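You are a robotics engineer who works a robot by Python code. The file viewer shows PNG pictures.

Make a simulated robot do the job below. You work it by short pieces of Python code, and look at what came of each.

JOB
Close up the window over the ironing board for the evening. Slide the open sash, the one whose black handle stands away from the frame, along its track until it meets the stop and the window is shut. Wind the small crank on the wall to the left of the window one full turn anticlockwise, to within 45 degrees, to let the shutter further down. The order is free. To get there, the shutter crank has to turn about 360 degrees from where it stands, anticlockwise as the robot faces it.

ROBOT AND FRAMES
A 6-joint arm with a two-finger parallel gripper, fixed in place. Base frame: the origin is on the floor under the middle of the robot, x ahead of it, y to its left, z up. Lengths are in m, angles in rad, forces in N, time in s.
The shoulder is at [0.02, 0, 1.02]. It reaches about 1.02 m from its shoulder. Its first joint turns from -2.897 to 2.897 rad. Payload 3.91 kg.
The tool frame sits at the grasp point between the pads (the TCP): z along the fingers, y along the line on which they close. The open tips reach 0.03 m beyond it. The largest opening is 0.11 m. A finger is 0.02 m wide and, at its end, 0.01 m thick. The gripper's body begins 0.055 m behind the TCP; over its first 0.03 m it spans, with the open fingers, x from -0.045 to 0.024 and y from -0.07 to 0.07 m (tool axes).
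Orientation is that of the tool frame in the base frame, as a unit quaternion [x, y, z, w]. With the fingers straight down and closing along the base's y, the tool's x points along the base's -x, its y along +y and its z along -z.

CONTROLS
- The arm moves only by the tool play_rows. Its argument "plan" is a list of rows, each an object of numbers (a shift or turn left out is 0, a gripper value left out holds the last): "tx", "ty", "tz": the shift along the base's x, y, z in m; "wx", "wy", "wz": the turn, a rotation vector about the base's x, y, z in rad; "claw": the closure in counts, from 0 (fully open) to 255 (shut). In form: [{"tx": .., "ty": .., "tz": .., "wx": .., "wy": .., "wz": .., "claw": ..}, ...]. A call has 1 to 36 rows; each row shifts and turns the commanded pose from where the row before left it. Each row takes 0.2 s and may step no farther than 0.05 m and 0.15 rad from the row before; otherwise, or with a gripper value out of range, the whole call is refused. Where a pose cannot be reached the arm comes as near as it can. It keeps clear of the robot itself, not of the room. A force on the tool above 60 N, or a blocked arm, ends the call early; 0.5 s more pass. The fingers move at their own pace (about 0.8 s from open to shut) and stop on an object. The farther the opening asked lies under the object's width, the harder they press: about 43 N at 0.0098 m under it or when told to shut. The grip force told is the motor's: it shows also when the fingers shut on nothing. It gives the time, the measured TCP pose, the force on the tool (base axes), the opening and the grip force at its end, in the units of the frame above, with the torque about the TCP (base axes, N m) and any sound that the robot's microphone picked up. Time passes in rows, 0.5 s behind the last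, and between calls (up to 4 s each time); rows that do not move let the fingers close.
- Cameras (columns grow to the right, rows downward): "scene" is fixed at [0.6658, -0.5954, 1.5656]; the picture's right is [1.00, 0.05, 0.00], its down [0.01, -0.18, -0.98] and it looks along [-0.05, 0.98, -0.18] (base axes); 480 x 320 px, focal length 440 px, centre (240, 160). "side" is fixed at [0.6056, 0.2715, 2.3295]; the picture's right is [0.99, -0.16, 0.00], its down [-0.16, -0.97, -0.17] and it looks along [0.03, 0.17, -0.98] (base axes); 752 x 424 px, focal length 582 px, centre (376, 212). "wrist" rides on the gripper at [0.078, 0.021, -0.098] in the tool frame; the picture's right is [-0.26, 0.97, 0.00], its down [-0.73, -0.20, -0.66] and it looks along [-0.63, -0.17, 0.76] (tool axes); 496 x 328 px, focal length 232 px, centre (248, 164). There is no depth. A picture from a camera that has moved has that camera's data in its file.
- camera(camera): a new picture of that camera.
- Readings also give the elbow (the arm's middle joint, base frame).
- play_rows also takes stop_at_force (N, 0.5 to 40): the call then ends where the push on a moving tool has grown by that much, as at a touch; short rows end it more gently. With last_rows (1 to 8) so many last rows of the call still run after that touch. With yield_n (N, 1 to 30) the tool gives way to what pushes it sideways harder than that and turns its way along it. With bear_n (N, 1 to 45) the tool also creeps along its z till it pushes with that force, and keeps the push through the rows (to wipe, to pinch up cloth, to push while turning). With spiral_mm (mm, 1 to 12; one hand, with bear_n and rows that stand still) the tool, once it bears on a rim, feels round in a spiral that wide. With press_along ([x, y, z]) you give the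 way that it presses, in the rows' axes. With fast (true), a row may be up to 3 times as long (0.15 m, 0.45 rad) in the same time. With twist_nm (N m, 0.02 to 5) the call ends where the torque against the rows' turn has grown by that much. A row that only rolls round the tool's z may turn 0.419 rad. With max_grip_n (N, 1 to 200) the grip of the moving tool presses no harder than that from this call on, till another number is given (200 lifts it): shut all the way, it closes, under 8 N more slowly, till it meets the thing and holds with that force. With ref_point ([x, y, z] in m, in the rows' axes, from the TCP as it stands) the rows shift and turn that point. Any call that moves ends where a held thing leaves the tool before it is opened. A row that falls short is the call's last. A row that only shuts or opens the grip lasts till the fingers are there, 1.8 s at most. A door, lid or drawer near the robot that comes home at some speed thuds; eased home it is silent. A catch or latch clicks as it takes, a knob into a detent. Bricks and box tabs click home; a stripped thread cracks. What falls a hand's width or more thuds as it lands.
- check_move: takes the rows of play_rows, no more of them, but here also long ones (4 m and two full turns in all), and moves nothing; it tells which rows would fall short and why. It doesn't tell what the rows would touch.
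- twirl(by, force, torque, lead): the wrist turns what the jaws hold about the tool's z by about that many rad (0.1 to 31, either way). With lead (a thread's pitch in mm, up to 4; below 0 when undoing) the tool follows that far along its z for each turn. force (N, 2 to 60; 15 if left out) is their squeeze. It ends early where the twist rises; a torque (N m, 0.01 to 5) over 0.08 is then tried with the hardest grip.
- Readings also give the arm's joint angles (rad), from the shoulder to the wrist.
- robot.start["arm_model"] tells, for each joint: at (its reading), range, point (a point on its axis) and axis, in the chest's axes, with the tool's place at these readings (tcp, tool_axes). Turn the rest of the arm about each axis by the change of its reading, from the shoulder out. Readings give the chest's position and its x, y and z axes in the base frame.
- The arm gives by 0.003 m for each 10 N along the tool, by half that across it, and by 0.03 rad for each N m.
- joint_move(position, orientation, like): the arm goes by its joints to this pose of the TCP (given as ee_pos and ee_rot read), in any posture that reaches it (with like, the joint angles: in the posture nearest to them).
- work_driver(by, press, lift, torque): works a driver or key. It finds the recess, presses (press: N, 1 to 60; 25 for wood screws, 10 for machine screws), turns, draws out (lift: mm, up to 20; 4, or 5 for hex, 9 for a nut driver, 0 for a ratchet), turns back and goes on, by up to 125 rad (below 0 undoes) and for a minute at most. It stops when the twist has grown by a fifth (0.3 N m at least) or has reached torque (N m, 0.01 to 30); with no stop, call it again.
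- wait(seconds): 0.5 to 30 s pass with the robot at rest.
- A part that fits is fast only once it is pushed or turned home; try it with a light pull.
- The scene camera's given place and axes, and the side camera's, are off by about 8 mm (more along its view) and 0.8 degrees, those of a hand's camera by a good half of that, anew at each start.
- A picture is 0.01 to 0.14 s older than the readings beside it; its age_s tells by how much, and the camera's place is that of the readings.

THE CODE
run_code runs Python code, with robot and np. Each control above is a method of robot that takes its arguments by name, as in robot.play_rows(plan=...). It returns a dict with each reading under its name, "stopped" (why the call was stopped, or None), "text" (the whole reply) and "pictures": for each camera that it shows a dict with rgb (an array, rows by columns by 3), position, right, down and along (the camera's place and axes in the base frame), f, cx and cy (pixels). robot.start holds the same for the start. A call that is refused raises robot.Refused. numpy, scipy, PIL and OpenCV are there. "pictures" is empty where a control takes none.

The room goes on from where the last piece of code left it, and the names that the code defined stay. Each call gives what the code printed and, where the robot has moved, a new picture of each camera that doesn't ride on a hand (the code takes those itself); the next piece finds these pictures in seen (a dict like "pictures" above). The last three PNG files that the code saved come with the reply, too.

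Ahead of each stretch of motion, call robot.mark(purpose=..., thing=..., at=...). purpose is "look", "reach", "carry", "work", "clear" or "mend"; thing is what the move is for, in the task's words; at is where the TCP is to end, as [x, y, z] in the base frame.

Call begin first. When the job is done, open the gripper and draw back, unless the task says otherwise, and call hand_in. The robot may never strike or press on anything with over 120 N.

Request:
begin()

```text
The code runs in /workdir/runs/start0.
time: 0.0
ee_pos: [0.3169, 0.0725, 1.2755]
ee_rot: [0.0, 1.0, 0.0, 0.001]
wrist_force: [1.7, 0.3, -0.7]
wrist_torque: [-0.01, 0.02, 0.01]
gripper_width: 0.1102
finger_force: 0.1
joint angles: [-0.241, -0.147, 0.0, 1.518, 0.0, 1.77, 0.241]
elbow: [-0.0668, -0.0196, 1.4294]
chest position: [0.0004, 0.0007, 1.0207]
chest axes: [[1.0, 0.0, 0.0], [0.0, 1.0, 0.0], [0.0, 0.0, 1.0]]
at 0 s; pictures: scene, side
```

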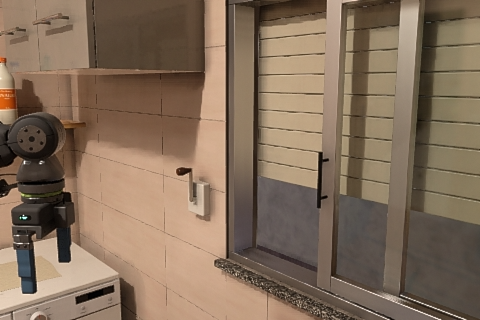

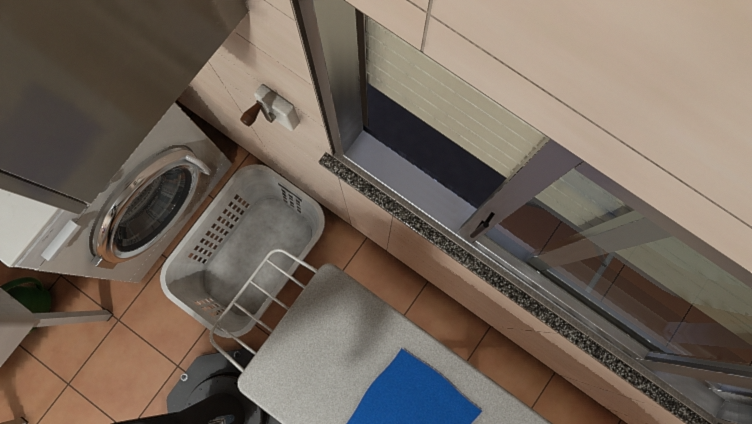

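```python
import pprint
s=robot.start
for k,v in s.items():
    if k!='pictures': print(k, v)
from PIL import Image
pics={}
for c in ['scene','side','wrist']:
    r=robot.camera(camera=c)
    p=r['pictures'][c]; pics[c]=p
    print(c,{k:v for k,v in p.items() if k!='rgb'}, p['rgb'].shape)
    Image.fromarray(p['rgb']).resize((p['rgb'].shape[1]*2,p['rgb'].shape[0]*2),Image.LANCZOS).save(c+'.png')
```

```text
stopped None
text time: 0.0
ee_pos: [0.3169, 0.0725, 1.2755]
ee_rot: [0.0, 1.0, 0.0, 0.001]
wrist_force: [1.7, 0.3, -0.7]
wrist_torque: [-0.01, 0.02, 0.01]
gripper_width: 0.1102
finger_force: 0.1
joint angles: [-0.241, -0.147, 0.0, 1.518, 0.0, 1.77, 0.241]
elbow: [-0.0668, -0.0196, 1.4294]
chest position: [0.0004, 0.0007, 1.0207]
chest axes: [[1.0, 0.0, 0.0], [0.0, 1.0, 0.0], [0.0, 0.0, 1.0]]
time 0.0
ee_pos [0.3169, 0.0725, 1.2755]
ee_rot [0.0, 1.0, 0.0, 0.001]
wrist_force [1.7, 0.3, -0.7]
wrist_torque [-0.01, 0.02, 0.01]
gripper_width 0.1102
finger_force 0.1
joint angles [-0.241, -0.147, 0.0, 1.518, 0.0, 1.77, 0.241]
elbow [-0.0668, -0.0196, 1.4294]
chest position [0.0004, 0.0007, 1.0207]
chest axes [[1.0, 0.0, 0.0], [0.0, 1.0, 0.0], [0.0, 0.0, 1.0]]
arm_model {'at': [-0.2412, -0.14713, 0.0, 1.51844, 0.00017, 1.77011, 0.24173], 'range': [[-2.86234, 2.86234], [-1.46608, 2.05949], [0.0, 0.0], [0.03491, 2.6529], [-2.86234, 2.86234], [-2.00713, 2.00713], [-3.00197, 3.00197]], 'point': [[0.02, 0.0, -0.17], [0.02, 0.0, 0.0], [0.0021, -0.0044, 0.1246], [-0.0686, -0.0218, 0.4111], [0.059, 0.0096, 0.407], [0.3179, 0.0733, 0.4609], [0.3179, 0.0733, 0.3909]], 'axis': [[0.0, 0.0, -1.0], [-0.2388, 0.9711, 0.0], [0.0, 0.0, 0.0], [-0.2388, 0.9711, 0.0], [0.9518, 0.2341, 0.1982], [-0.2389, 0.9711, 0.0002], [0.0002, 0.0002, -1.0]], 'slides': [False, False, False, False, False, False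, False], 'tcp': [0.3179, 0.0733, 0.2559], 'tool_axes': [[-1.0, 0.0005, -0.0002], [0.0005, 1.0, 0.0002], [0.0002, 0.0002, -1.0]]}
scene {'position': array([ 0.6658, -0.5954,  1.5656]), 'right': array([0.9988, 0.048 , 0.    ]), 'down': array([ 0.0087, -0.1804, -0.9836]), 'along': array([-0.0472,  0.9824, -0.1806]), 'f': 439.6, 'cx': 240.0, 'cy': 160.0, 'age_s': 0.067} (320, 480, 3)
side {'position': array([0.6056, 0.2715, 2.3295]), 'right': array([ 0.9869, -0.1612,  0.    ]), 'down': array([-0.1587, -0.9719, -0.1741]), 'along': array([ 0.0281,  0.1719, -0.9847]), 'f': 582.5, 'cx': 376.0, 'cy': 212.0, 'age_s': 0.063} (424, 752, 3)
wrist {'position': array([0.2397, 0.0941, 1.3744]), 'right': array([2.580e-01, 9.662e-01, 2.000e-04]), 'down': array([ 0.7302, -0.1951,  0.6549]), 'along': array([ 0.6327, -0.1689, -0.7558]), 'f': 231.7, 'cx': 248.0, 'cy': 164.0, 'age_s': 0.042} (328, 496, 3)
at 0 s; pictures: scene.png, side.png, wrist.png
```

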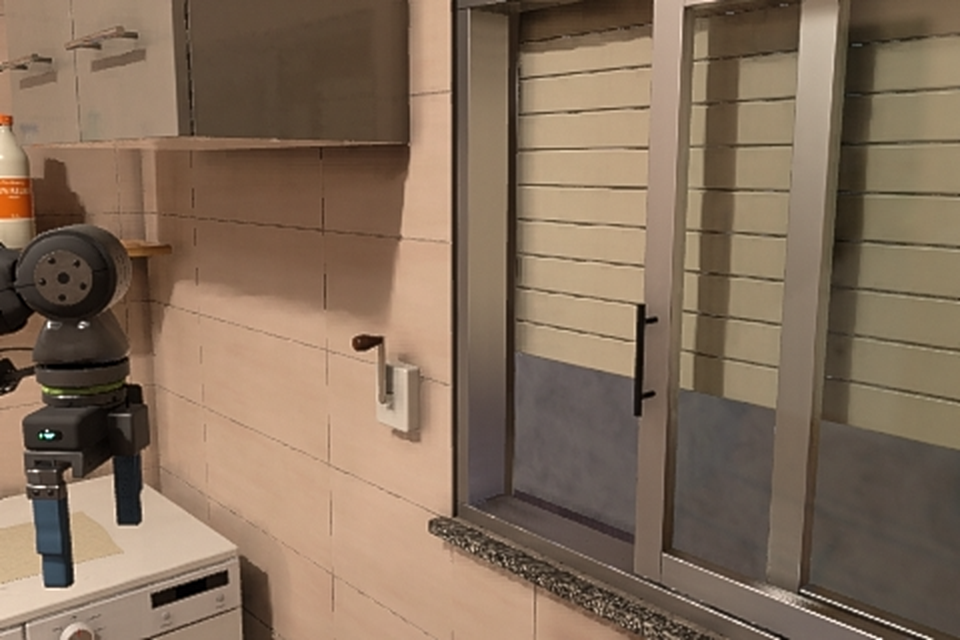

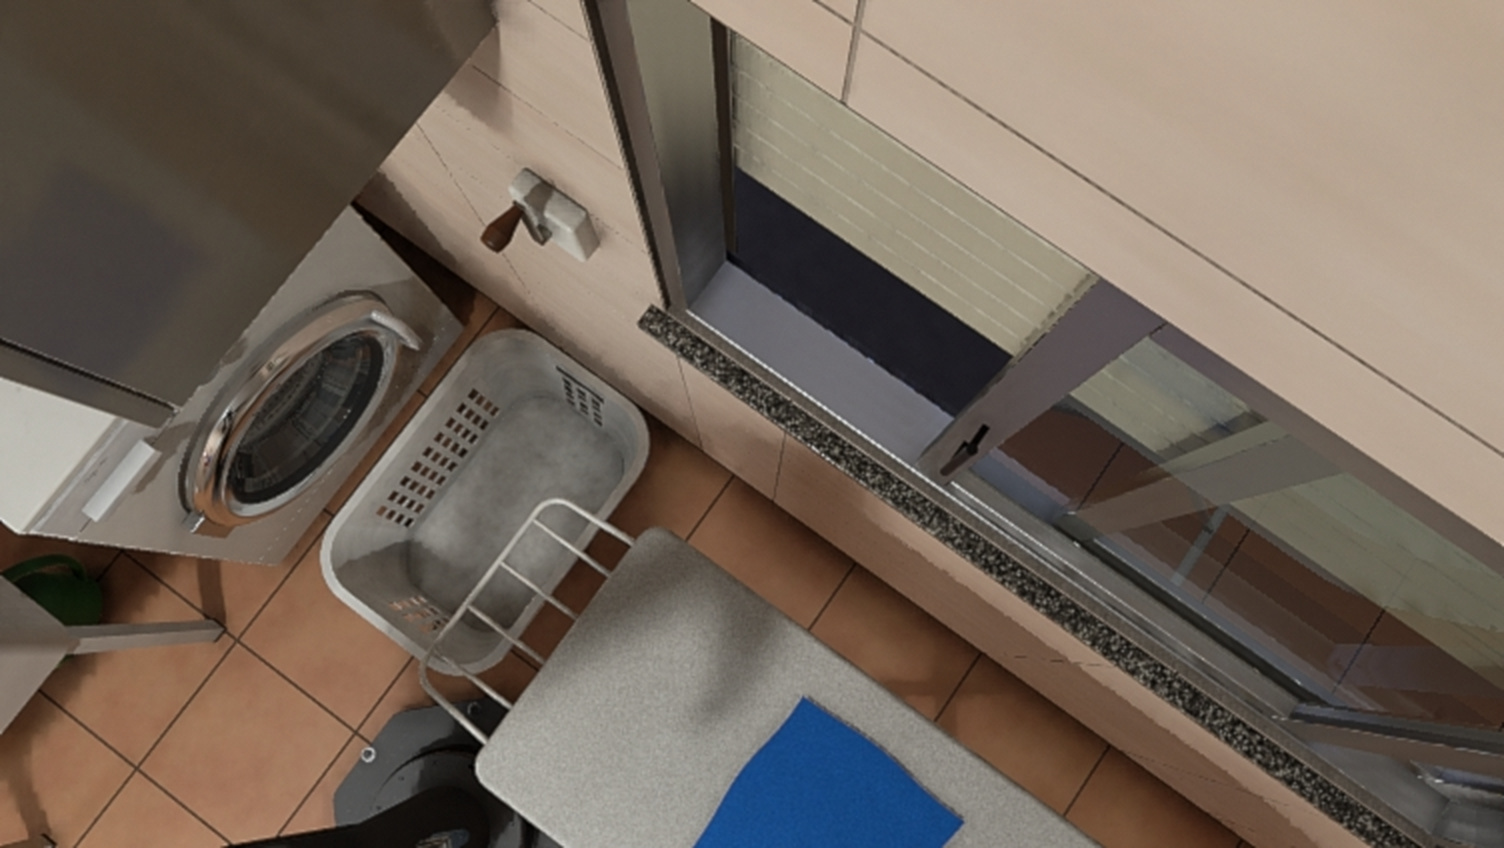

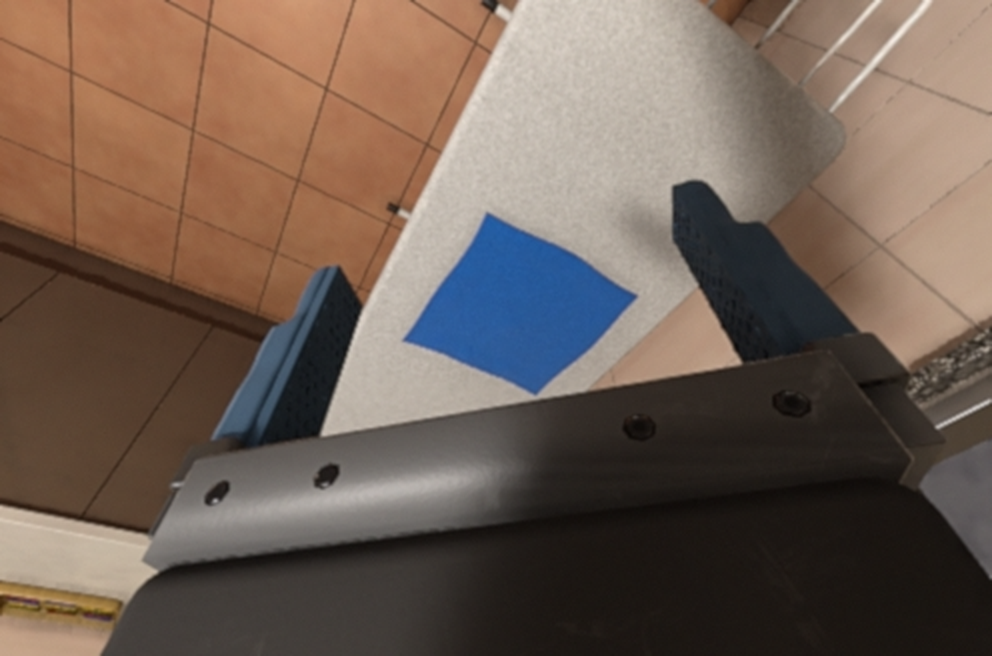

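```python
from PIL import ImageDraw
def crop(p,box,k,name=None,pts=None,step=10):
    im=Image.fromarray(p['rgb']).crop(box).resize(((box[2]-box[0])*k,(box[3]-box[1])*k),Image.BICUBIC)
    d=ImageDraw.Draw(im)
    for u in range((box[0]//step+1)*step,box[2],step):
        x=(u-box[0])*k; d.line([(x,0),(x,6)],fill=(255,255,0)); d.text((x+2,6),str(u),fill=(255,255,0))
    for v in range((box[1]//step+1)*step,box[3],step):
        y=(v-box[1])*k; d.line([(0,y),(6,y)],fill=(255,255,0)); d.text((8,y-4),str(v),fill=(255,255,0))
    if pts is not None:
        for (u,v) in pts:
            x=(u-box[0])*k;y=(v-box[1])*k
            d.ellipse([x-2,y-2,x+2,y+2],outline=(0,255,0))
    if name: im.save(name)
    return im
def side_by(ims,name):
    W=sum(i.width for i in ims);H=max(i.height for i in ims)
    o=Image.new('RGB',(W,H));x=0
    for i in ims: o.paste(i,(x,0));x+=i.width
    o.save(name)
side_by([crop(pics['scene'],(165,155,235,230),10),crop(pics['side'],(232,70,307,145),10)],'a.png')
side_by([crop(pics['scene'],(290,140,360,220),10),crop(pics['side'],(450,185,525,260),10)],'b.png')
side_by([crop(pics['scene'],(200,230,280,300),10),crop(pics['side'],(305,115,385,185),10)],'c.png')
```

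```text
at 0 s; pictures: a.png, b.png, c.png
```

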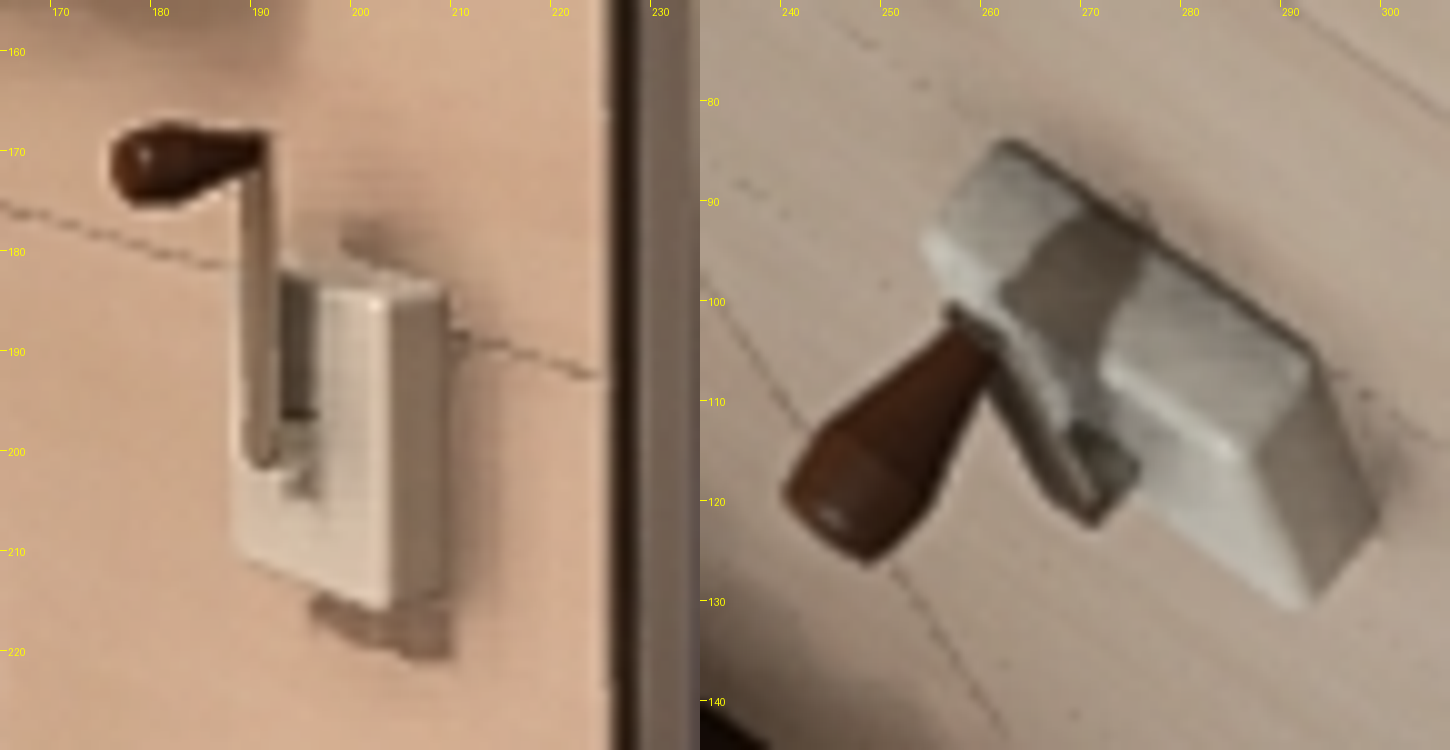

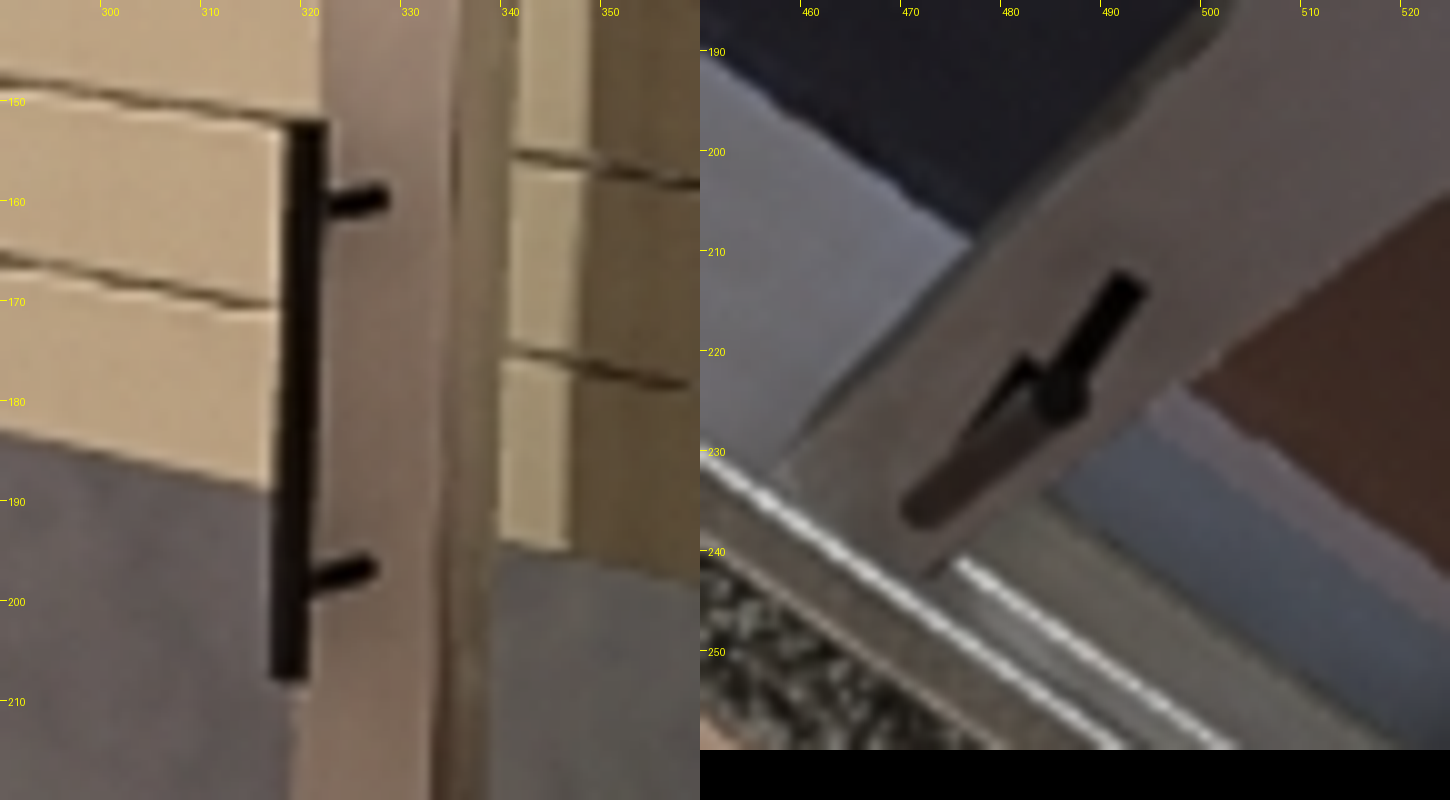

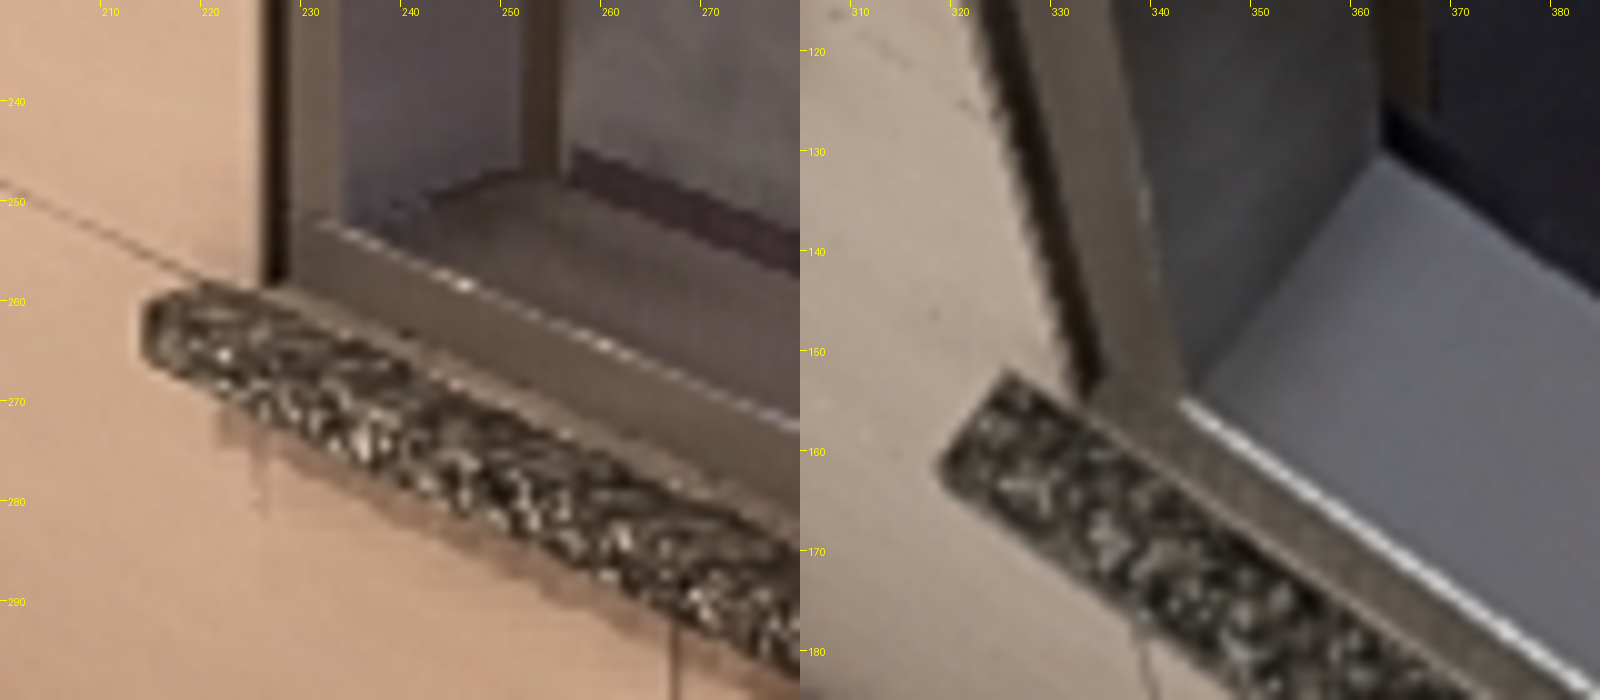

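```python
np.set_printoptions(precision=4,suppress=True)
def ray(p,uv):
    d=np.array(p['along'])+np.array(p['right'])*(uv[0]-p['cx'])/p['f']+np.array(p['down'])*(uv[1]-p['cy'])/p['f']
    return np.array(p['position']),d/np.linalg.norm(d)
def proj(p,X):
    d=np.array(X)-p['position'];z=d@p['along']
    return np.array([p['cx']+p['f']*(d@p['right'])/z,p['cy']+p['f']*(d@p['down'])/z])
def tri(obs):
    A=np.zeros((3,3));b=np.zeros(3)
    for p,uv in obs:
        o,d=ray(p,uv);M=np.eye(3)-np.outer(d,d);A+=M;b+=M@o
    X=np.linalg.solve(A,b)
    return X,[np.round(proj(p,X)-uv,1) for p,uv in obs]
def onz(p,uv,z):
    o,d=ray(p,uv);return o+d*(z-o[2])/d[2]
S,T=pics['scene'],pics['side']
corr={'knob_tip':((178,171.7),(244.7,122)),
'knob_base':((190.7,169.7),(259.3,104)),
'hub':((191,199.8),(270,119.5)),
'box_tr_front':((203.3,184.7),(286,115.5)),
'box_tr_back':((209.5,183.5),(293.3,105.5)),
'box_br_front':((203.5,216),(292.5,131)),
'box_br_back':((210,214.5),(300,122)),
'h_top':((320.5,152.2),(486.3,224.5)),
'h_bot':((318.8,207.8),(472,236)),
'post_top_base':((328.3,159.7),(493,213)),
'post_bot_base':((327,196.7),(482.7,221.5)),
'sill_front':((214.3,260.3),(318.7,161.3)),
'sill_back':((221,258),(325.7,152)),
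'frame_in':((234,253),(343,155)),
'frame_in_back':((252,247),(363,130)),
}
P={}
for k,(a,b) in corr.items():
    P[k],e=tri([(S,a),(T,b)]);print(k,P[k],e)
# wall direction
for a,b in [((343,155),(460,237.5)),((343,155),(640,360)),((319,162),(680,422)),((423,51),(752,275))]:
    A=onz(T,a,1.1);B=onz(T,b,1.1);d=B-A;print(np.degrees(np.arctan2(d[1],d[0])))
for a,b in [((234,253),(280,272.5)),((258,176),(480,225)),((165,175.5),(225,192.7))]:
    A=onz(S,a,1.1);B=onz(S,b,1.1);d=B-A;print(np.degrees(np.arctan2(d[1],d[0])))
```

```text
knob_tip [0.4231 0.6572 1.2988] [array([-0.1, -0. ]), array([ 0.2, -0.1])]
knob_base [0.455  0.6876 1.2989] [array([-0.4, -0. ]), array([ 0.6, -0.2])]
hub [0.4561 0.6891 1.205 ] [array([0.4, 0. ]), array([-0.6,  0.1])]
box_tr_front [0.4954 0.6731 1.2566] [array([0., 0.]), array([-0. , -0.1])]
box_tr_back [0.512  0.6911 1.2562] [array([0.1, 0. ]), array([-0.1, -0.1])]
box_br_front [0.4944 0.6738 1.1593] [array([-0.,  0.]), array([ 0. , -0.1])]
box_br_back [0.5124 0.6908 1.1589] [array([0.1, 0. ]), array([-0.1, -0. ])]
h_top [0.8014 0.3844 1.4052] [array([ 0.9, -0.2]), array([-1.3,  0.1])]
h_bot [0.8004 0.3834 1.276 ] [array([ 0.4, -0. ]), array([-0.4, -0. ])]
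post_top_base [0.8214 0.4038 1.3846] [array([ 0.5, -0.1]), array([-0.6,  0. ])]
post_bot_base [0.8209 0.4038 1.2969] [array([ 0.2, -0. ]), array([-0.2, -0. ])]
sill_front [0.5309 0.6352 1.0345] [array([0.3, 0. ]), array([-0.4,  0. ])]
sill_back [0.5496 0.6546 1.034 ] [array([0.5, 0. ]), array([-0.6,  0.1])]
frame_in [0.5892 0.634  1.0592] [array([0.1, 0. ]), array([-0.1, -0. ])]
frame_in_back [0.6422 0.6847 1.0589] [array([0.3, 0. ]), array([-0.4,  0. ])]
-45.16268956174299
-44.58791038169182
-45.53372794950034
-45.57286430146689
-44.31791841550391
-44.01770772726704
-44.67421465079404
at 0 s; pictures: none, as the robot has not moved
```

```python
from scipy.spatial.transform import Rotation as Rot
from scipy.optimize import least_squares
am=robot.start['arm_model'];chest=np.array([0,0,1.02])
def fk(q):
    R=np.eye(3);t=np.zeros(3);pts=[]
    for i in range(7):
        ax=np.array(am['axis'][i]);p=np.array(am['point'][i])
        pts.append(R@p+t+chest)
        if np.linalg.norm(ax)<.5: continue
        Ri=Rot.from_rotvec(ax/np.linalg.norm(ax)*(q[i]-am['at'][i])).as_matrix()
        t=R@(p-Ri@p)+t;R=R@Ri
    return R@np.array(am['tcp'])+t+chest,R@np.array(am['tool_axes']).T,pts
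idx=[0,1,3,4,5,6]
def ik(p,R,q0):
    def f(x):
        q=np.zeros(7);q[idx]=x;pp,RR,_=fk(q)
        return np.r_[pp-p,0.3*Rot.from_matrix(RR@R.T).as_rotvec()]
    r=least_squares(f,np.array(q0)[idx]);q=np.zeros(7);q[idx]=r.x
    return q,np.linalg.norm(r.fun)
def setwall(deg):
    global n,rr,W
    th=np.radians(deg);n=np.array([np.cos(th),np.sin(th),0]);rr=np.array([np.sin(th),-np.cos(th),0]);W=np.array([rr,n,[0,0,1]])
setwall(45.0)
up=np.array([0,0,1.])
def w2b(a,d,z): return W.T@np.array([a,d,z])
def ond(p,uv,dd):
    o,d=ray(p,uv);return o+d*(dd-o@n)/(d@n)
def toolR(pitch):
    ph=np.radians(pitch);z=n*np.cos(ph)+up*np.sin(ph);y=-rr;return np.array([np.cross(y,z),y,z]).T
for k in P: print(k,W@P[k])
print('cab corner wall',W@ond(S,(204.5,72),0.851))
zc=ond(S,(204.5,72),0.851)
o,d=ray(S,(96,68));X=o+d*((zc-o)@rr)/(d@rr);print('cab front',W@X)
print('stile L',W@ond(S,(322,145),0.866),W@ond(T,(491,197),0.866),'R',W@ond(S,(335.3,160),0.866),W@ond(T,(510,214.5),0.866))
print('reveal',W@ond(S,(226.2,245),0.851),W@ond(S,(228.8,245),0.865))
for pitch in (15,20):
  q=np.array([-0.4,0.3,0,1.2,0.5,-0.6,0])
  for a,d,z in [(0.295,0.73,1.31),(0.295,0.823,1.335),(0.15,0.823,1.335),(-0.007,0.823,1.335),(-0.007,0.70,1.30)]:
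    q,e=ik(w2b(a,d,z),toolR(pitch),q);print(pitch,a,d,q,round(e,5),W@fk(q)[2][3],W@fk(q)[2][5])
for t in range(0,361,45):
    tt=np.radians(t);q,e=ik(w2b(-0.165-0.09*np.sin(tt),0.765,1.208+0.09*np.cos(tt)),toolR(0),q);print(t,q,round(e,5),W@fk(q)[2][3],W@fk(q)[2][5])
```

```text
knob_tip [-0.1655  0.7639  1.2988]
knob_base [-0.1644  0.8079  1.2989]
hub [-0.1648  0.8098  1.205 ]
box_tr_front [-0.1257  0.8263  1.2566]
box_tr_back [-0.1266  0.8507  1.2562]
box_br_front [-0.1268  0.826   1.1593]
box_br_back [-0.1262  0.8508  1.1589]
h_top [0.2949 0.8384 1.4052]
h_bot [0.2949 0.8371 1.276 ]
post_top_base [0.2952 0.8663 1.3846]
post_bot_base [0.2949 0.866  1.2969]
sill_front [-0.0737  0.8246  1.0345]
sill_back [-0.0742  0.8515  1.034 ]
frame_in [-0.0317  0.8649  1.0592]
frame_in_back [-0.0301  0.9383  1.0589]
cab corner wall [-0.1441  0.851   1.5865]
cab front [-0.1441  0.5211  1.5924]
stile L [0.275  0.866  1.4162] [0.2751 0.866  1.4606] R [0.3134 0.866  1.3862] [0.3153 0.866  1.44  ]
reveal [-0.0511  0.851   1.0822] [-0.0556  0.865   1.0772]
15 0.295 0.73 [-0.2885  0.5909  0.      1.2311 -0.7842 -0.7103  0.7869] 0.0 [0.1138 0.1979 1.3855] [0.295 0.532 1.257]
15 0.295 0.823 [-0.3545  0.7835  0.      0.8543 -0.9051 -0.5387  0.9482] 0.0 [0.1291 0.2642 1.3387] [0.295 0.625 1.282]
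15 0.15 0.823 [-0.5666  0.6615  0.      1.0551 -0.4901 -0.4617  0.5031] 0.0 [0.065  0.2429 1.3699] [0.15  0.625 1.282]
15 -0.007 0.823 [-0.8201  0.6258  0.      1.1117  0.0802 -0.4298 -0.0819] 0.0 [0.0065 0.2357 1.378 ] [-0.007  0.625  1.282]
15 -0.007 0.7 [-0.8288  0.3779  0.      1.5679  0.0702 -0.6381 -0.0677] 0.0 [0.0087 0.1411 1.4215] [-0.007  0.502  1.247]
20 0.295 0.73 [-0.2928  0.6155  0.      1.2377 -0.6716 -0.7955  0.6892] 0.0 [0.1173 0.2062 1.3803] [0.295  0.5374 1.2399]
20 0.295 0.823 [-0.3578  0.8045  0.      0.8615 -0.746  -0.6116  0.8023] 0.0 [0.131  0.2706 1.3329] [0.295  0.6304 1.2649]
20 0.15 0.823 [-0.5685  0.6846  0.      1.0616 -0.3867 -0.5663  0.4062] 0.0 [0.0663 0.2508 1.3644] [0.15   0.6303 1.2649]
20 -0.007 0.823 [-0.8198  0.6496  0.      1.1181  0.0619 -0.5469 -0.0647] 0.0 [0.0063 0.2442 1.3726] [-0.007   0.6303  1.2649]
20 -0.007 0.7 [-0.8283  0.4079  0.      1.5744  0.0583 -0.7616 -0.0569] 0.0 [0.0082 0.1531 1.4175] [-0.007   0.5073  1.2299]
0 [-1.1025  0.5287  0.      1.2185  1.0797 -0.3614 -1.0515] 0.0 [-0.0438  0.1909  1.3978] [-0.165  0.56   1.298]
45 [-1.2039  0.5995  0.      1.1793  1.1359 -0.4646 -1.0916] 0.0 [-0.0721  0.2081  1.3837] [-0.2287  0.56    1.2717]
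90 [-1.2435  0.6775  0.      1.2233  0.9893 -0.5576 -0.9118] 0.0 [-0.0919  0.2293  1.3661] [-0.255  0.56   1.208]
135 [-1.2039  0.724   0.      1.3233  0.77   -0.6233 -0.667 ] 0.0 [-0.0898  0.2478  1.3545] [-0.2287  0.56    1.1444]
180 [-1.1026  0.714   0.      1.4203  0.5509 -0.638  -0.4585] 0.0 [-0.0645  0.254   1.3571] [-0.165  0.56   1.118]
225 [-0.994   0.6455  0.      1.4584  0.3944 -0.5687 -0.3374] 0.0 [-0.0332  0.2379  1.3736] [-0.1014  0.56    1.1444]
270 [-0.9473  0.5575  0.      1.4155  0.3951 -0.4319 -0.3621] 0.0 [-0.0176  0.2084  1.3923] [-0.075  0.56   1.208]
315 [-0.994   0.5087  0.      1.3165  0.6989 -0.3275 -0.6722] 0.0 [-0.0228  0.1887  1.4015] [-0.1014  0.56    1.2717]
360 [-1.1025  0.5287  0.      1.2185  1.0797 -0.3614 -1.0515] 0.0 [-0.0438  0.1909  1.3978] [-0.165  0.56   1.298]
at 0 s; pictures: none, as the robot has not moved
```

```python
Rh=toolR(15)
grasp=w2b(0.295,0.823,1.336)
pre=grasp-0.075*Rh[:,2]
qpre,e=ik(pre,Rh,[-0.29,0.6,0,1.2,-0.78,-0.7,0.78]);print(qpre,e,pre)
q0=np.array(am['at'])
for s_ in np.linspace(0,1,11):
    p,R,pts=fk(q0+(qpre-q0)*s_);print(round(s_,1),W@p,W@R[:,2],W@pts[5])
```

```text
[-0.3047  0.6282  0.      1.1554 -0.8001 -0.6722  0.8124] 1.54150625797201e-13 [0.7393 0.3221 1.3166]
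0.0 [0.173  0.2766 1.2759] [-0.      0.0003 -1.    ] [0.173  0.2766 1.4809]
0.1 [0.2238 0.3337 1.2701] [ 0.1716  0.1321 -0.9763] [0.1886 0.3067 1.4703]
0.2 [0.2716 0.3903 1.2713] [ 0.3311  0.2621 -0.9065] [0.2038 0.3367 1.4571]
0.3 [0.3132 0.4465 1.2783] [ 0.463   0.3909 -0.7955] [0.2182 0.3664 1.4414]
0.4 [0.3456 0.5019 1.2895] [ 0.5539  0.5181 -0.6517] [0.232  0.3957 1.4231]
0.5 [0.3667 0.5558 1.3026] [ 0.5938  0.641  -0.4863] [0.245  0.4244 1.4023]
0.6 [0.3753 0.6071 1.3153] [ 0.577   0.7551 -0.3115] [0.257  0.4523 1.3791]
0.7 [0.3712 0.6541 1.3249] [ 0.5025  0.8532 -0.1398] [0.2681 0.4793 1.3536]
0.8 [0.355  0.6951 1.3293] [0.3747 0.927  0.0176] [0.2782 0.5051 1.3257]
0.9 [0.3287 0.7278 1.3268] [0.2027 0.9673 0.1521] [0.2871 0.5295 1.2957]
1.0 [0.295  0.7506 1.3166] [-0.      0.9659  0.2588] [0.295  0.5525 1.2636]
at 0 s; pictures: none, as the robot has not moved
```

```python
def state(r):
    p=np.array(r['ee_pos']);R=Rot.from_quat(r['ee_rot']).as_matrix()
    print('t',r['time'],'stopped',r['stopped'],'| w',W@p,'z',W@R[:,2],'y',W@R[:,1],'| F',W@np.array(r['wrist_force']),'T',W@np.array(r['wrist_torque']),'| width',r['gripper_width'],r['finger_force'],'q',r['joint angles'])
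    for k in r:
        if 'sound' in k or 'hear' in k: print(k,r[k])
    return p,R
def wristpic(name='wrist.png',pts=None):
    r=robot.camera(camera='wrist');p=r['pictures']['wrist']
    crop(p,(0,0,496,328),3,name,pts=None if pts is None else [proj(p,X) for X in pts],step=20)
    return p
robot.mark(purpose='reach',thing='black handle of the open sash',at=grasp.tolist())
r=robot.joint_move(position=pre.tolist(),orientation=Rot.from_matrix(Rh).as_quat().tolist(),like=qpre.tolist())
print(r['text']);p,R=state(r)
w1=wristpic(pts=[P[k] for k in P])
```

```text
Traceback (most recent call last):
  File "code6", line 13, in <module>
    r=robot.joint_move(position=pre.tolist(),orientation=Rot.from_matrix(Rh).as_quat().tolist(),like=qpre.tolist())
Refused: it found no way there; nothing moved
at 0 s; pictures: scene, side
```

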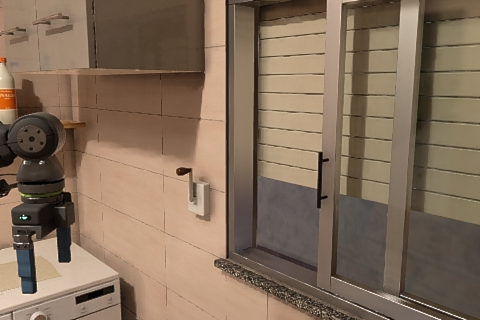

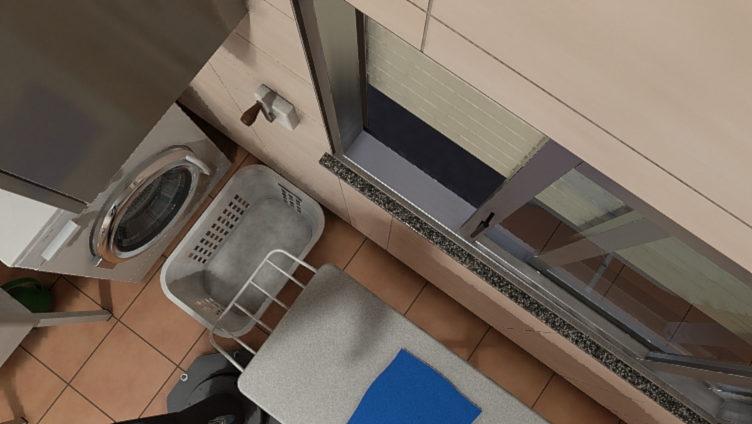

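```python
def rows_from(poses,p0,R0,claws=None):
    rows=[]
    for i,(p,R) in enumerate(poses):
        d=p-p0;w=Rot.from_matrix(R@R0.T).as_rotvec()
        row=dict(tx=float(d[0]),ty=float(d[1]),tz=float(d[2]),wx=float(w[0]),wy=float(w[1]),wz=float(w[2]))
        if claws is not None and claws[i] is not None: row['claw']=float(claws[i])
        rows.append(row);p0,R0=p,R
    return rows
def mx(rows): return max(np.linalg.norm([r.get('tx',0),r.get('ty',0),r.get('tz',0)]) for r in rows),max(np.linalg.norm([r.get('wx',0),r.get('wy',0),r.get('wz',0)]) for r in rows)
p0=np.array(robot.start['ee_pos']);R0=Rot.from_quat(robot.start['ee_rot']).as_matrix()
N=22
poses=[fk(q0+(qpre-q0)*s_)[:2] for s_ in np.linspace(0,1,N+1)[1:]]
rows=rows_from(poses,p0,R0);print(mx(rows))
c=robot.check_move(plan=rows);print(c)
c=robot.check_move(plan=rows_from([(pre,Rh)],p0,R0));print(c)
```

```text
(np.float64(0.03607397345918159), np.float64(0.10535939723496406))
{'stopped': None, 'text': 'every row is in reach', 'every row is in reach': '', 'pictures': {}}
{'stopped': None, 'text': 'every row is in reach', 'every row is in reach': '', 'pictures': {}}
at 0 s; pictures: scene, side
```

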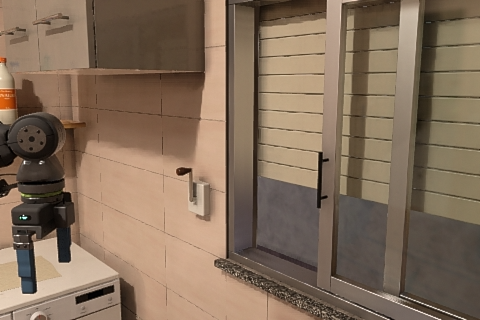

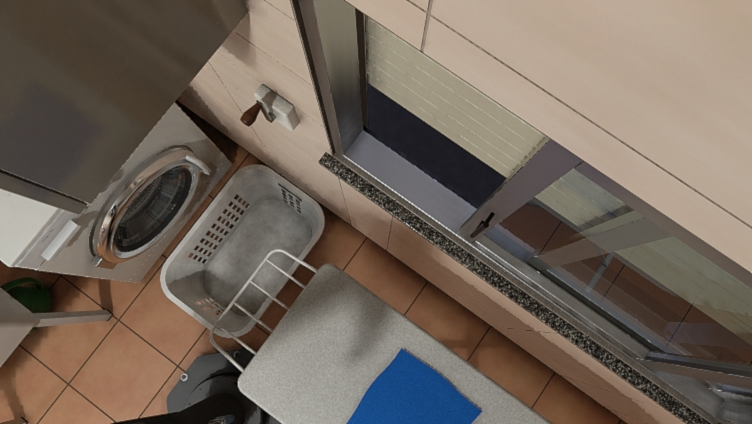

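```python
from scipy.spatial.transform import Slerp
def circ(t,d=0.765,ac=-0.165,zc=1.208,rad=0.09): 
    return w2b(ac-rad*np.sin(t),d,zc+rad*np.cos(t))
def trace(poses,q,p0,R0,k=5,show=True):
    for (p,R) in poses:
        sl=Slerp([0,1],Rot.from_matrix([R0,R]))
        for s_ in np.linspace(0,1,k+1)[1:]:
            q,e=ik(p0+(p-p0)*s_,sl(s_).as_matrix(),q)
        if show: print(W@p,q,round(e,4))
        p0,R0=p,R
    return q
for pitch,qs in ((15,[-0.29,0.6,0,1.2,-0.78,-0.7,0.78]),(-20,[-0.29,0.4,0,1.0,0.7,0.6,-0.5])):
    Rg=toolR(pitch);g=w2b(0.295,0.823,1.34);pr=g-0.075*Rg[:,2]
    qq,e=ik(pr,Rg,qs)
    poses=[fk(q0+(qq-q0)*s_)[:2] for s_ in np.linspace(0,1,16)[1:]]
    rest=[(g,Rg),(g-0.31*rr,Rg),(g-0.31*rr-0.08*Rg[:,2],Rg),(w2b(-0.12,0.69,1.32),toolR(pitch*0.7)),(w2b(-0.165,0.70,1.298),toolR(0))]+[(circ(t),toolR(0)) for t in np.linspace(0,2*np.pi,13)]
    print(pitch,qq,robot.check_move(plan=rows_from(poses+rest,p0,R0))['text'])
    trace(rest,qq,pr,Rg)
```

```text
15 [-0.3047  0.6255  0.      1.1494 -0.8081 -0.6661  0.8226] every row is in reach
[0.295 0.823 1.34 ] [-0.3545  0.7816  0.      0.8449 -0.9201 -0.5318  0.9656] 0.0
[-0.015  0.823  1.34 ] [-0.8331  0.6237  0.      1.1022  0.1132 -0.4195 -0.1158] 0.0
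[-0.015   0.7457  1.3193] [-0.84    0.4603  0.      1.401   0.1001 -0.5548 -0.0993] 0.0
[-0.12  0.69  1.32] [-1.0611  0.3543  0.      1.5024  0.5446 -0.5426 -0.53  ] 0.0
[-0.165  0.7    1.298] [-1.142   0.3878  0.      1.4175  1.0131 -0.424  -0.9707] 0.0
[-0.165  0.765  1.298] [-1.1025  0.5287  0.      1.2185  1.0797 -0.3614 -1.0515] 0.0
[-0.21    0.765   1.2859] [-1.1751  0.5729  0.      1.1833  1.1488 -0.4294 -1.1122] 0.0
[-0.2429  0.765   1.253 ] [-1.2256  0.6269  0.      1.1851  1.1013 -0.498  -1.0472] 0.0
[-0.255  0.765  1.208] [-1.2435  0.6775  0.      1.2233  0.9893 -0.5576 -0.9118] 0.0
[-0.2429  0.765   1.163 ] [-1.2256  0.7138  0.      1.2871  0.8461 -0.6053 -0.7485] 0.0
[-0.21    0.765   1.1301] [-1.1751  0.7277  0.      1.3591  0.694  -0.6357 -0.5901] 0.0
[-0.165  0.765  1.118] [-1.1026  0.714   0.      1.4203  0.5509 -0.638  -0.4585] 0.0
[-0.12    0.765   1.1301] [-1.0264  0.6733  0.      1.4546  0.435  -0.6018 -0.3659] 0.0
[-0.0871  0.765   1.163 ] [-0.9688  0.6153  0.      1.4528  0.3705 -0.5273 -0.3239] 0.0
[-0.075  0.765  1.208] [-0.9473  0.5575  0.      1.4155  0.3951 -0.4319 -0.3621] 0.0
[-0.0871  0.765   1.253 ] [-0.9688  0.5178  0.      1.3526  0.5608 -0.3497 -0.5331] 0.0
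[-0.12    0.765   1.2859] [-1.0264  0.5077  0.      1.2806  0.8501 -0.3231 -0.8238] 0.0
[-0.165  0.765  1.298] [-1.1025  0.5287  0.      1.2185  1.0797 -0.3614 -1.0515] 0.0
-20 [-0.3102  0.6109  0.      0.7485  0.7008  0.73   -0.7354] every row is in reach
[0.295 0.823 1.34 ] [-0.3578  0.8114  0.      0.4856  0.6076  0.7514 -0.6247] 0.0
[-0.015  0.823  1.34 ] [-0.8327  0.6123  0.      0.8107 -0.0929  0.4991  0.0978] 0.0
[-0.015   0.7478  1.3674] [-0.8393  0.4133  0.      1.0305 -0.1099  0.479   0.116 ] 0.0
[-0.12  0.69  1.32] [-1.0597  0.3081  0.      1.3371 -0.9916  0.3194  1.0355] 0.0
[-0.165  0.7    1.298] [-1.1422  0.3878  0.      1.4175 -2.1281  0.4241  2.1706] 0.0
[-0.165  0.765  1.298] [-1.1026  0.5287  0.      1.2185 -2.0615  0.3615  2.0898] 0.0
[-0.21    0.765   1.2859] [-1.1752  0.5729  0.      1.1833 -1.9925  0.4295  2.0291] 0.0
[-0.2429  0.765   1.253 ] [-1.2257  0.627   0.      1.185  -2.04    0.4982  2.0941] 0.0
[-0.255  0.765  1.208] [-1.2436  0.6775  0.      1.2233 -2.152   0.5577  2.2296] 0.0
[-0.2429  0.765   1.163 ] [-1.2257  0.7138  0.      1.2871 -2.2953  0.6055  2.3929] 0.0
[-0.21    0.765   1.1301] [-1.1752  0.7277  0.      1.3591 -2.4474  0.6359  2.5514] 0.0
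[-0.165  0.765  1.118] [-1.1026  0.714   0.      1.4203 -2.5905  0.6381  2.683 ] 0.0
[-0.12    0.765   1.1301] [-1.0265  0.6733  0.      1.4546 -2.7063  0.602   2.7755] 0.0
[-0.0871  0.765   1.163 ] [-0.9688  0.6154  0.      1.4529 -2.7708  0.5275  2.8175] 0.0
[-0.075  0.765  1.208] [-0.9474  0.5576  0.      1.4156 -2.7462  0.4321  2.7793] 0.0
[-0.0871  0.765   1.253 ] [-0.9688  0.5178  0.      1.3526 -2.5805  0.3499  2.6082] 0.0
[-0.12    0.765   1.2859] [-1.0265  0.5077  0.      1.2806 -2.2911  0.3233  2.3175] 0.0
[-0.165  0.765  1.298] [-1.1026  0.5287  0.      1.2185 -2.0615  0.3615  2.0898] 0.0
at 0 s; pictures: scene, side
```

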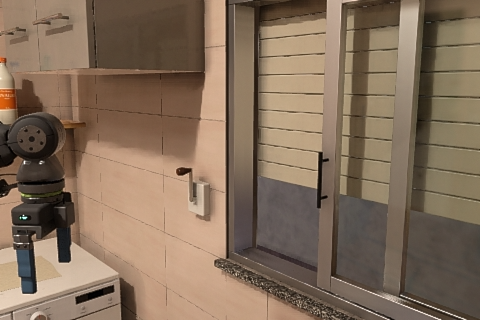

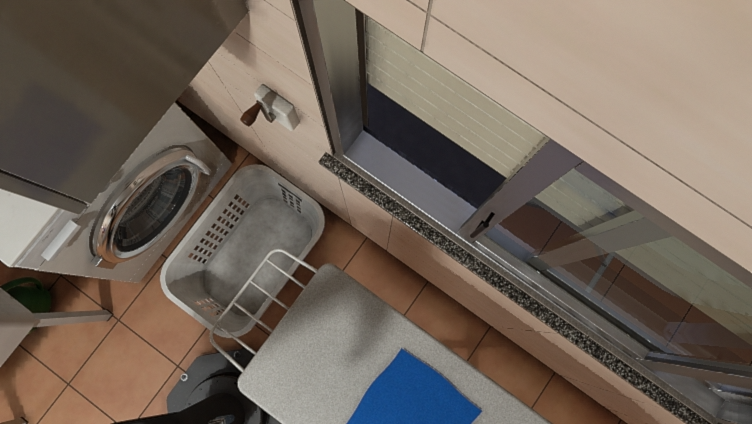

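```python
def ease(N,a=0.25,b=0.25):
    t=(np.arange(N)+.5)/N
    v=np.minimum(1,np.minimum(t/a if a else 1,(1-t)/b if b else 1));return np.cumsum(v)/v.sum()
def bez(pts,s):
    pts=[np.array(x) for x in pts]
    while len(pts)>1: pts=[a+(b-a)*s for a,b in zip(pts,pts[1:])]
    return pts[0]
Rh=toolR(-20);grasp=w2b(0.295,0.823,1.345);pre=grasp-0.07*Rh[:,2]
sl=Slerp([0,1],Rot.from_matrix([R0,Rh]))
ss=ease(20)
poses=[(bez([p0,pre-0.2*Rh[:,2],pre],s_),sl(min(1,s_)).as_matrix()) for s_ in ss]
rows=rows_from(poses,p0,R0,claws=[None]*8+[130]*12);print(mx(rows))
qe=trace(poses,q0,p0,R0,k=2,show=False);print(qe)
c=robot.check_move(plan=rows)['text'];print(c)
assert c=='every row is in reach' and qe[5]>0
robot.mark(purpose='reach',thing='black handle of the open sash',at=grasp.tolist())
r=robot.play_rows(plan=rows);print(r['text']);p,R=state(r)
cp,cR=poses[-1]
w1=wristpic(pts=[P[k] for k in P])
```

```text
(np.float64(0.041600857839058904), np.float64(0.09487808630646928))
[-0.3136  0.6251  0.      0.7182  0.6857  0.7403 -0.7162]
every row is in reach
time: 4.5
ee_pos: [0.7449, 0.3291, 1.3704]
ee_rot: [-0.314, 0.758, 0.218, 0.529]
wrist_force: [0.1, 0.5, 0.0]
wrist_torque: [0.02, -0.02, 0.01]
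gripper_width: 0.0534
finger_force: 0.2
joint angles: [-0.316, 0.632, 0.0, 0.702, 0.668, 0.747, -0.7]
elbow: [0.2348, 0.0721, 1.3777]
joints allow a turn about the tool's z of: [3.665, -2.269]
chest position: [0.0004, 0.0007, 1.0207]
chest axes: [[1.0, 0.0, 0.0], [0.0, 1.0, 0.0], [0.0, 0.0, 1.0]]
t 4.5 stopped None | w [0.294  0.7594 1.3704] z [ 0.0017  0.9384 -0.3456] y [-1.      0.0011 -0.0017] | F [-0.2828  0.4243  0.    ] T [0.0283 0.     0.01  ] | width 0.0534 0.2 q [-0.316, 0.632, 0.0, 0.702, 0.668, 0.747, -0.7]
at 4 s; pictures: scene, side, wrist.png
```

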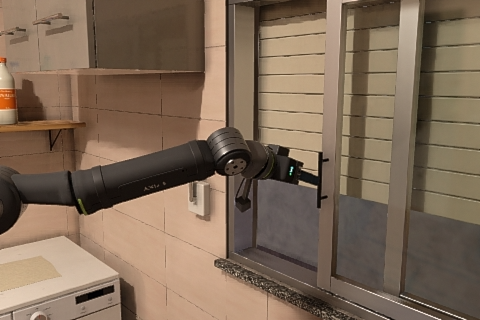

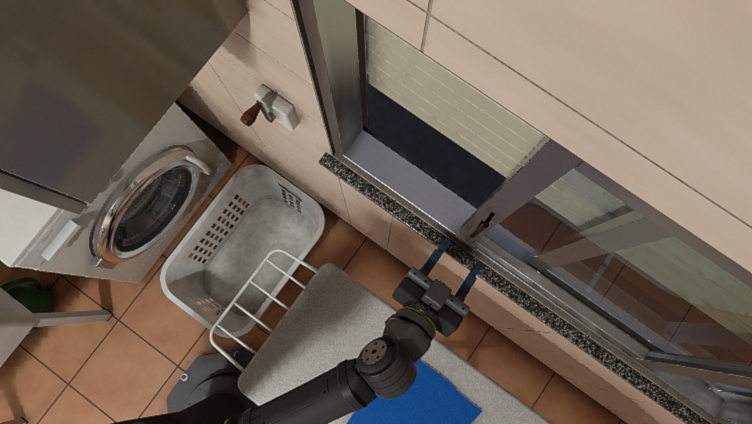

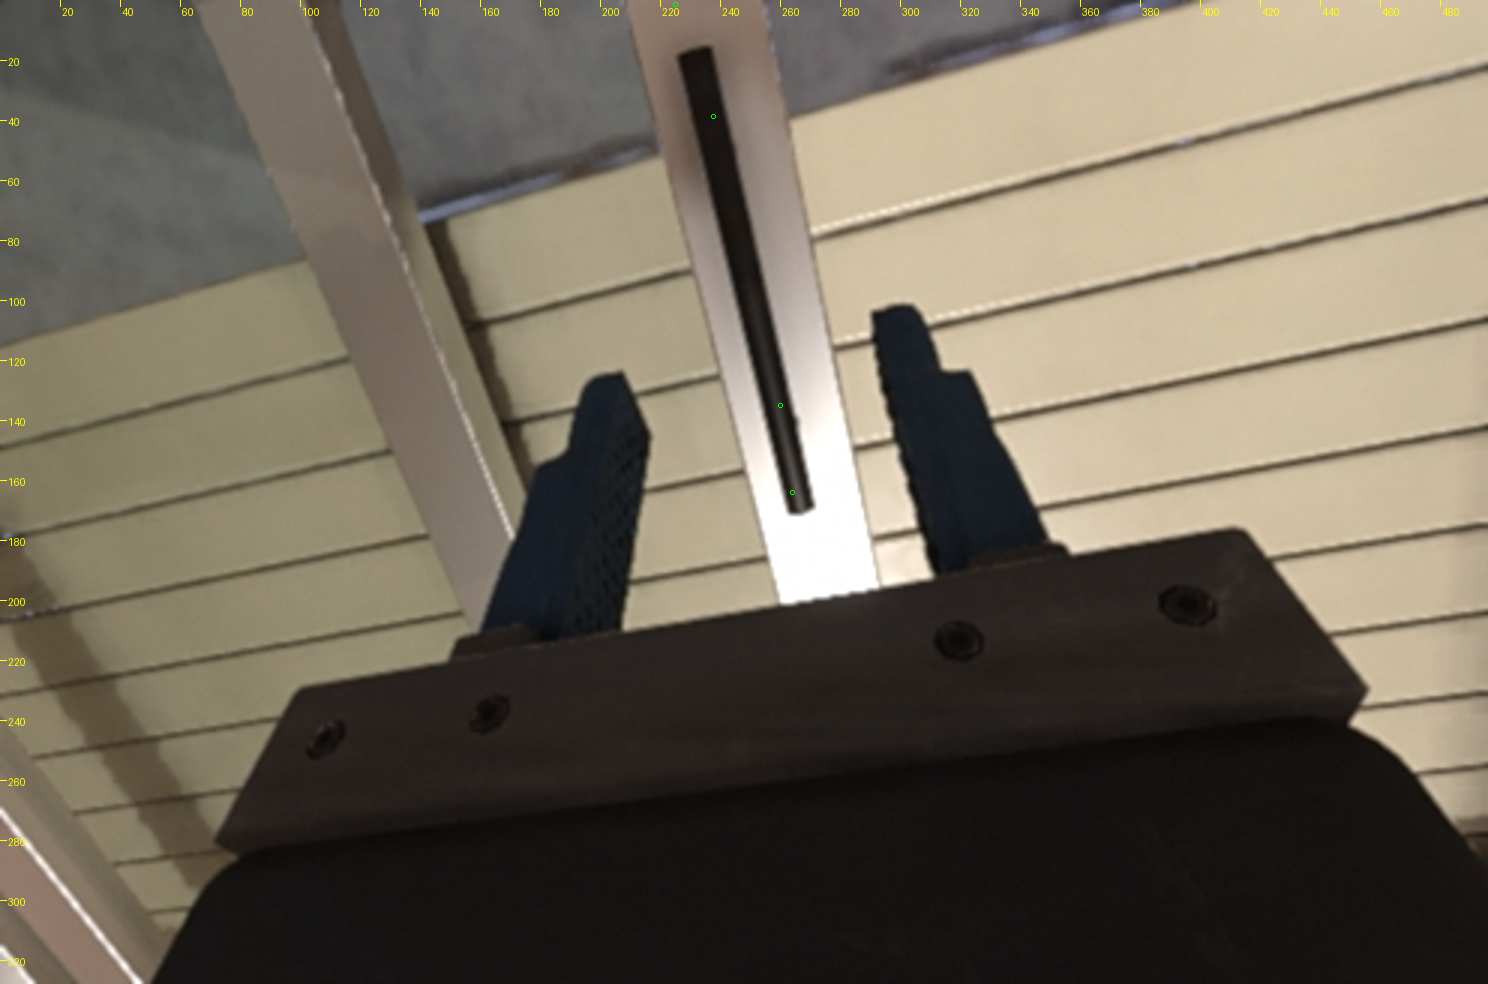

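```python
r1=r;p1,R1=p,R;S1,T1=seen['scene'],seen['side']
def tips(p,R,w):
    return [p+R@np.array([x,s*(w/2+y),0.03]) for s in (-1,1) for x in (0.01,-0.01) for y in (0,0.01)]
tp=tips(p1,R1,r1['gripper_width'])
side_by([crop(T1,(410,200,510,300),8,pts=[proj(T1,X) for X in tp]),crop(S1,(270,130,350,230),8,pts=[proj(S1,X) for X in tp])],'a.png')
crop(w1,(170,0,340,190),6,'b.png',pts=[proj(w1,X) for X in tp])
tp0=tips(p0,R0,0.1102)
side_by([crop(S,(0,210,90,310),8,pts=[proj(S,X) for X in tp0]),crop(pics['wrist'],(120,60,400,200),4,pts=[proj(pics['wrist'],X) for X in tp0],step=20)],'c.png')
for X in tp: print(proj(w1,X),proj(T1,X),proj(S1,X))
for X in tp0: print(proj(pics['wrist'],X),proj(S,X))
```

```text
[203.3599 125.078 ] [473.8264 264.3864] [314.6421 181.4504]
[188.8238 128.5505] [478.7644 267.8726] [318.3898 182.2408]
[214.3899 149.3341] [478.0425 260.0014] [316.9287 172.409 ]
[200.8779 152.2788] [483.0751 263.5464] [320.6894 173.1278]
[287.0455 105.0865] [447.6334 245.8945] [295.5743 177.4287]
[303.9563 101.0467] [442.761  242.4547] [292.1709 176.7109]
[291.706  132.4847] [451.3511 241.1997] [297.7935 168.7513]
[307.2324 129.1011] [446.3866 237.7027] [294.3778 168.0984]
[161.9838 133.1685] [ 26.298  290.6908]
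[148.4463 136.4285] [ 22.8338 293.805 ]
[175.7629 155.9926] [ 38.991  290.9624]
[163.1079 158.7761] [ 35.7091 294.0849]
[333.7136  91.8135] [ 58.731  261.5352]
[351.6821  87.4864] [ 61.2369 259.2825]
[334.4862 121.0807] [ 69.7108 261.7339]
[350.9023 117.47  ] [ 72.0839 259.4761]
at 4 s; pictures: a.png, b.png, c.png
```

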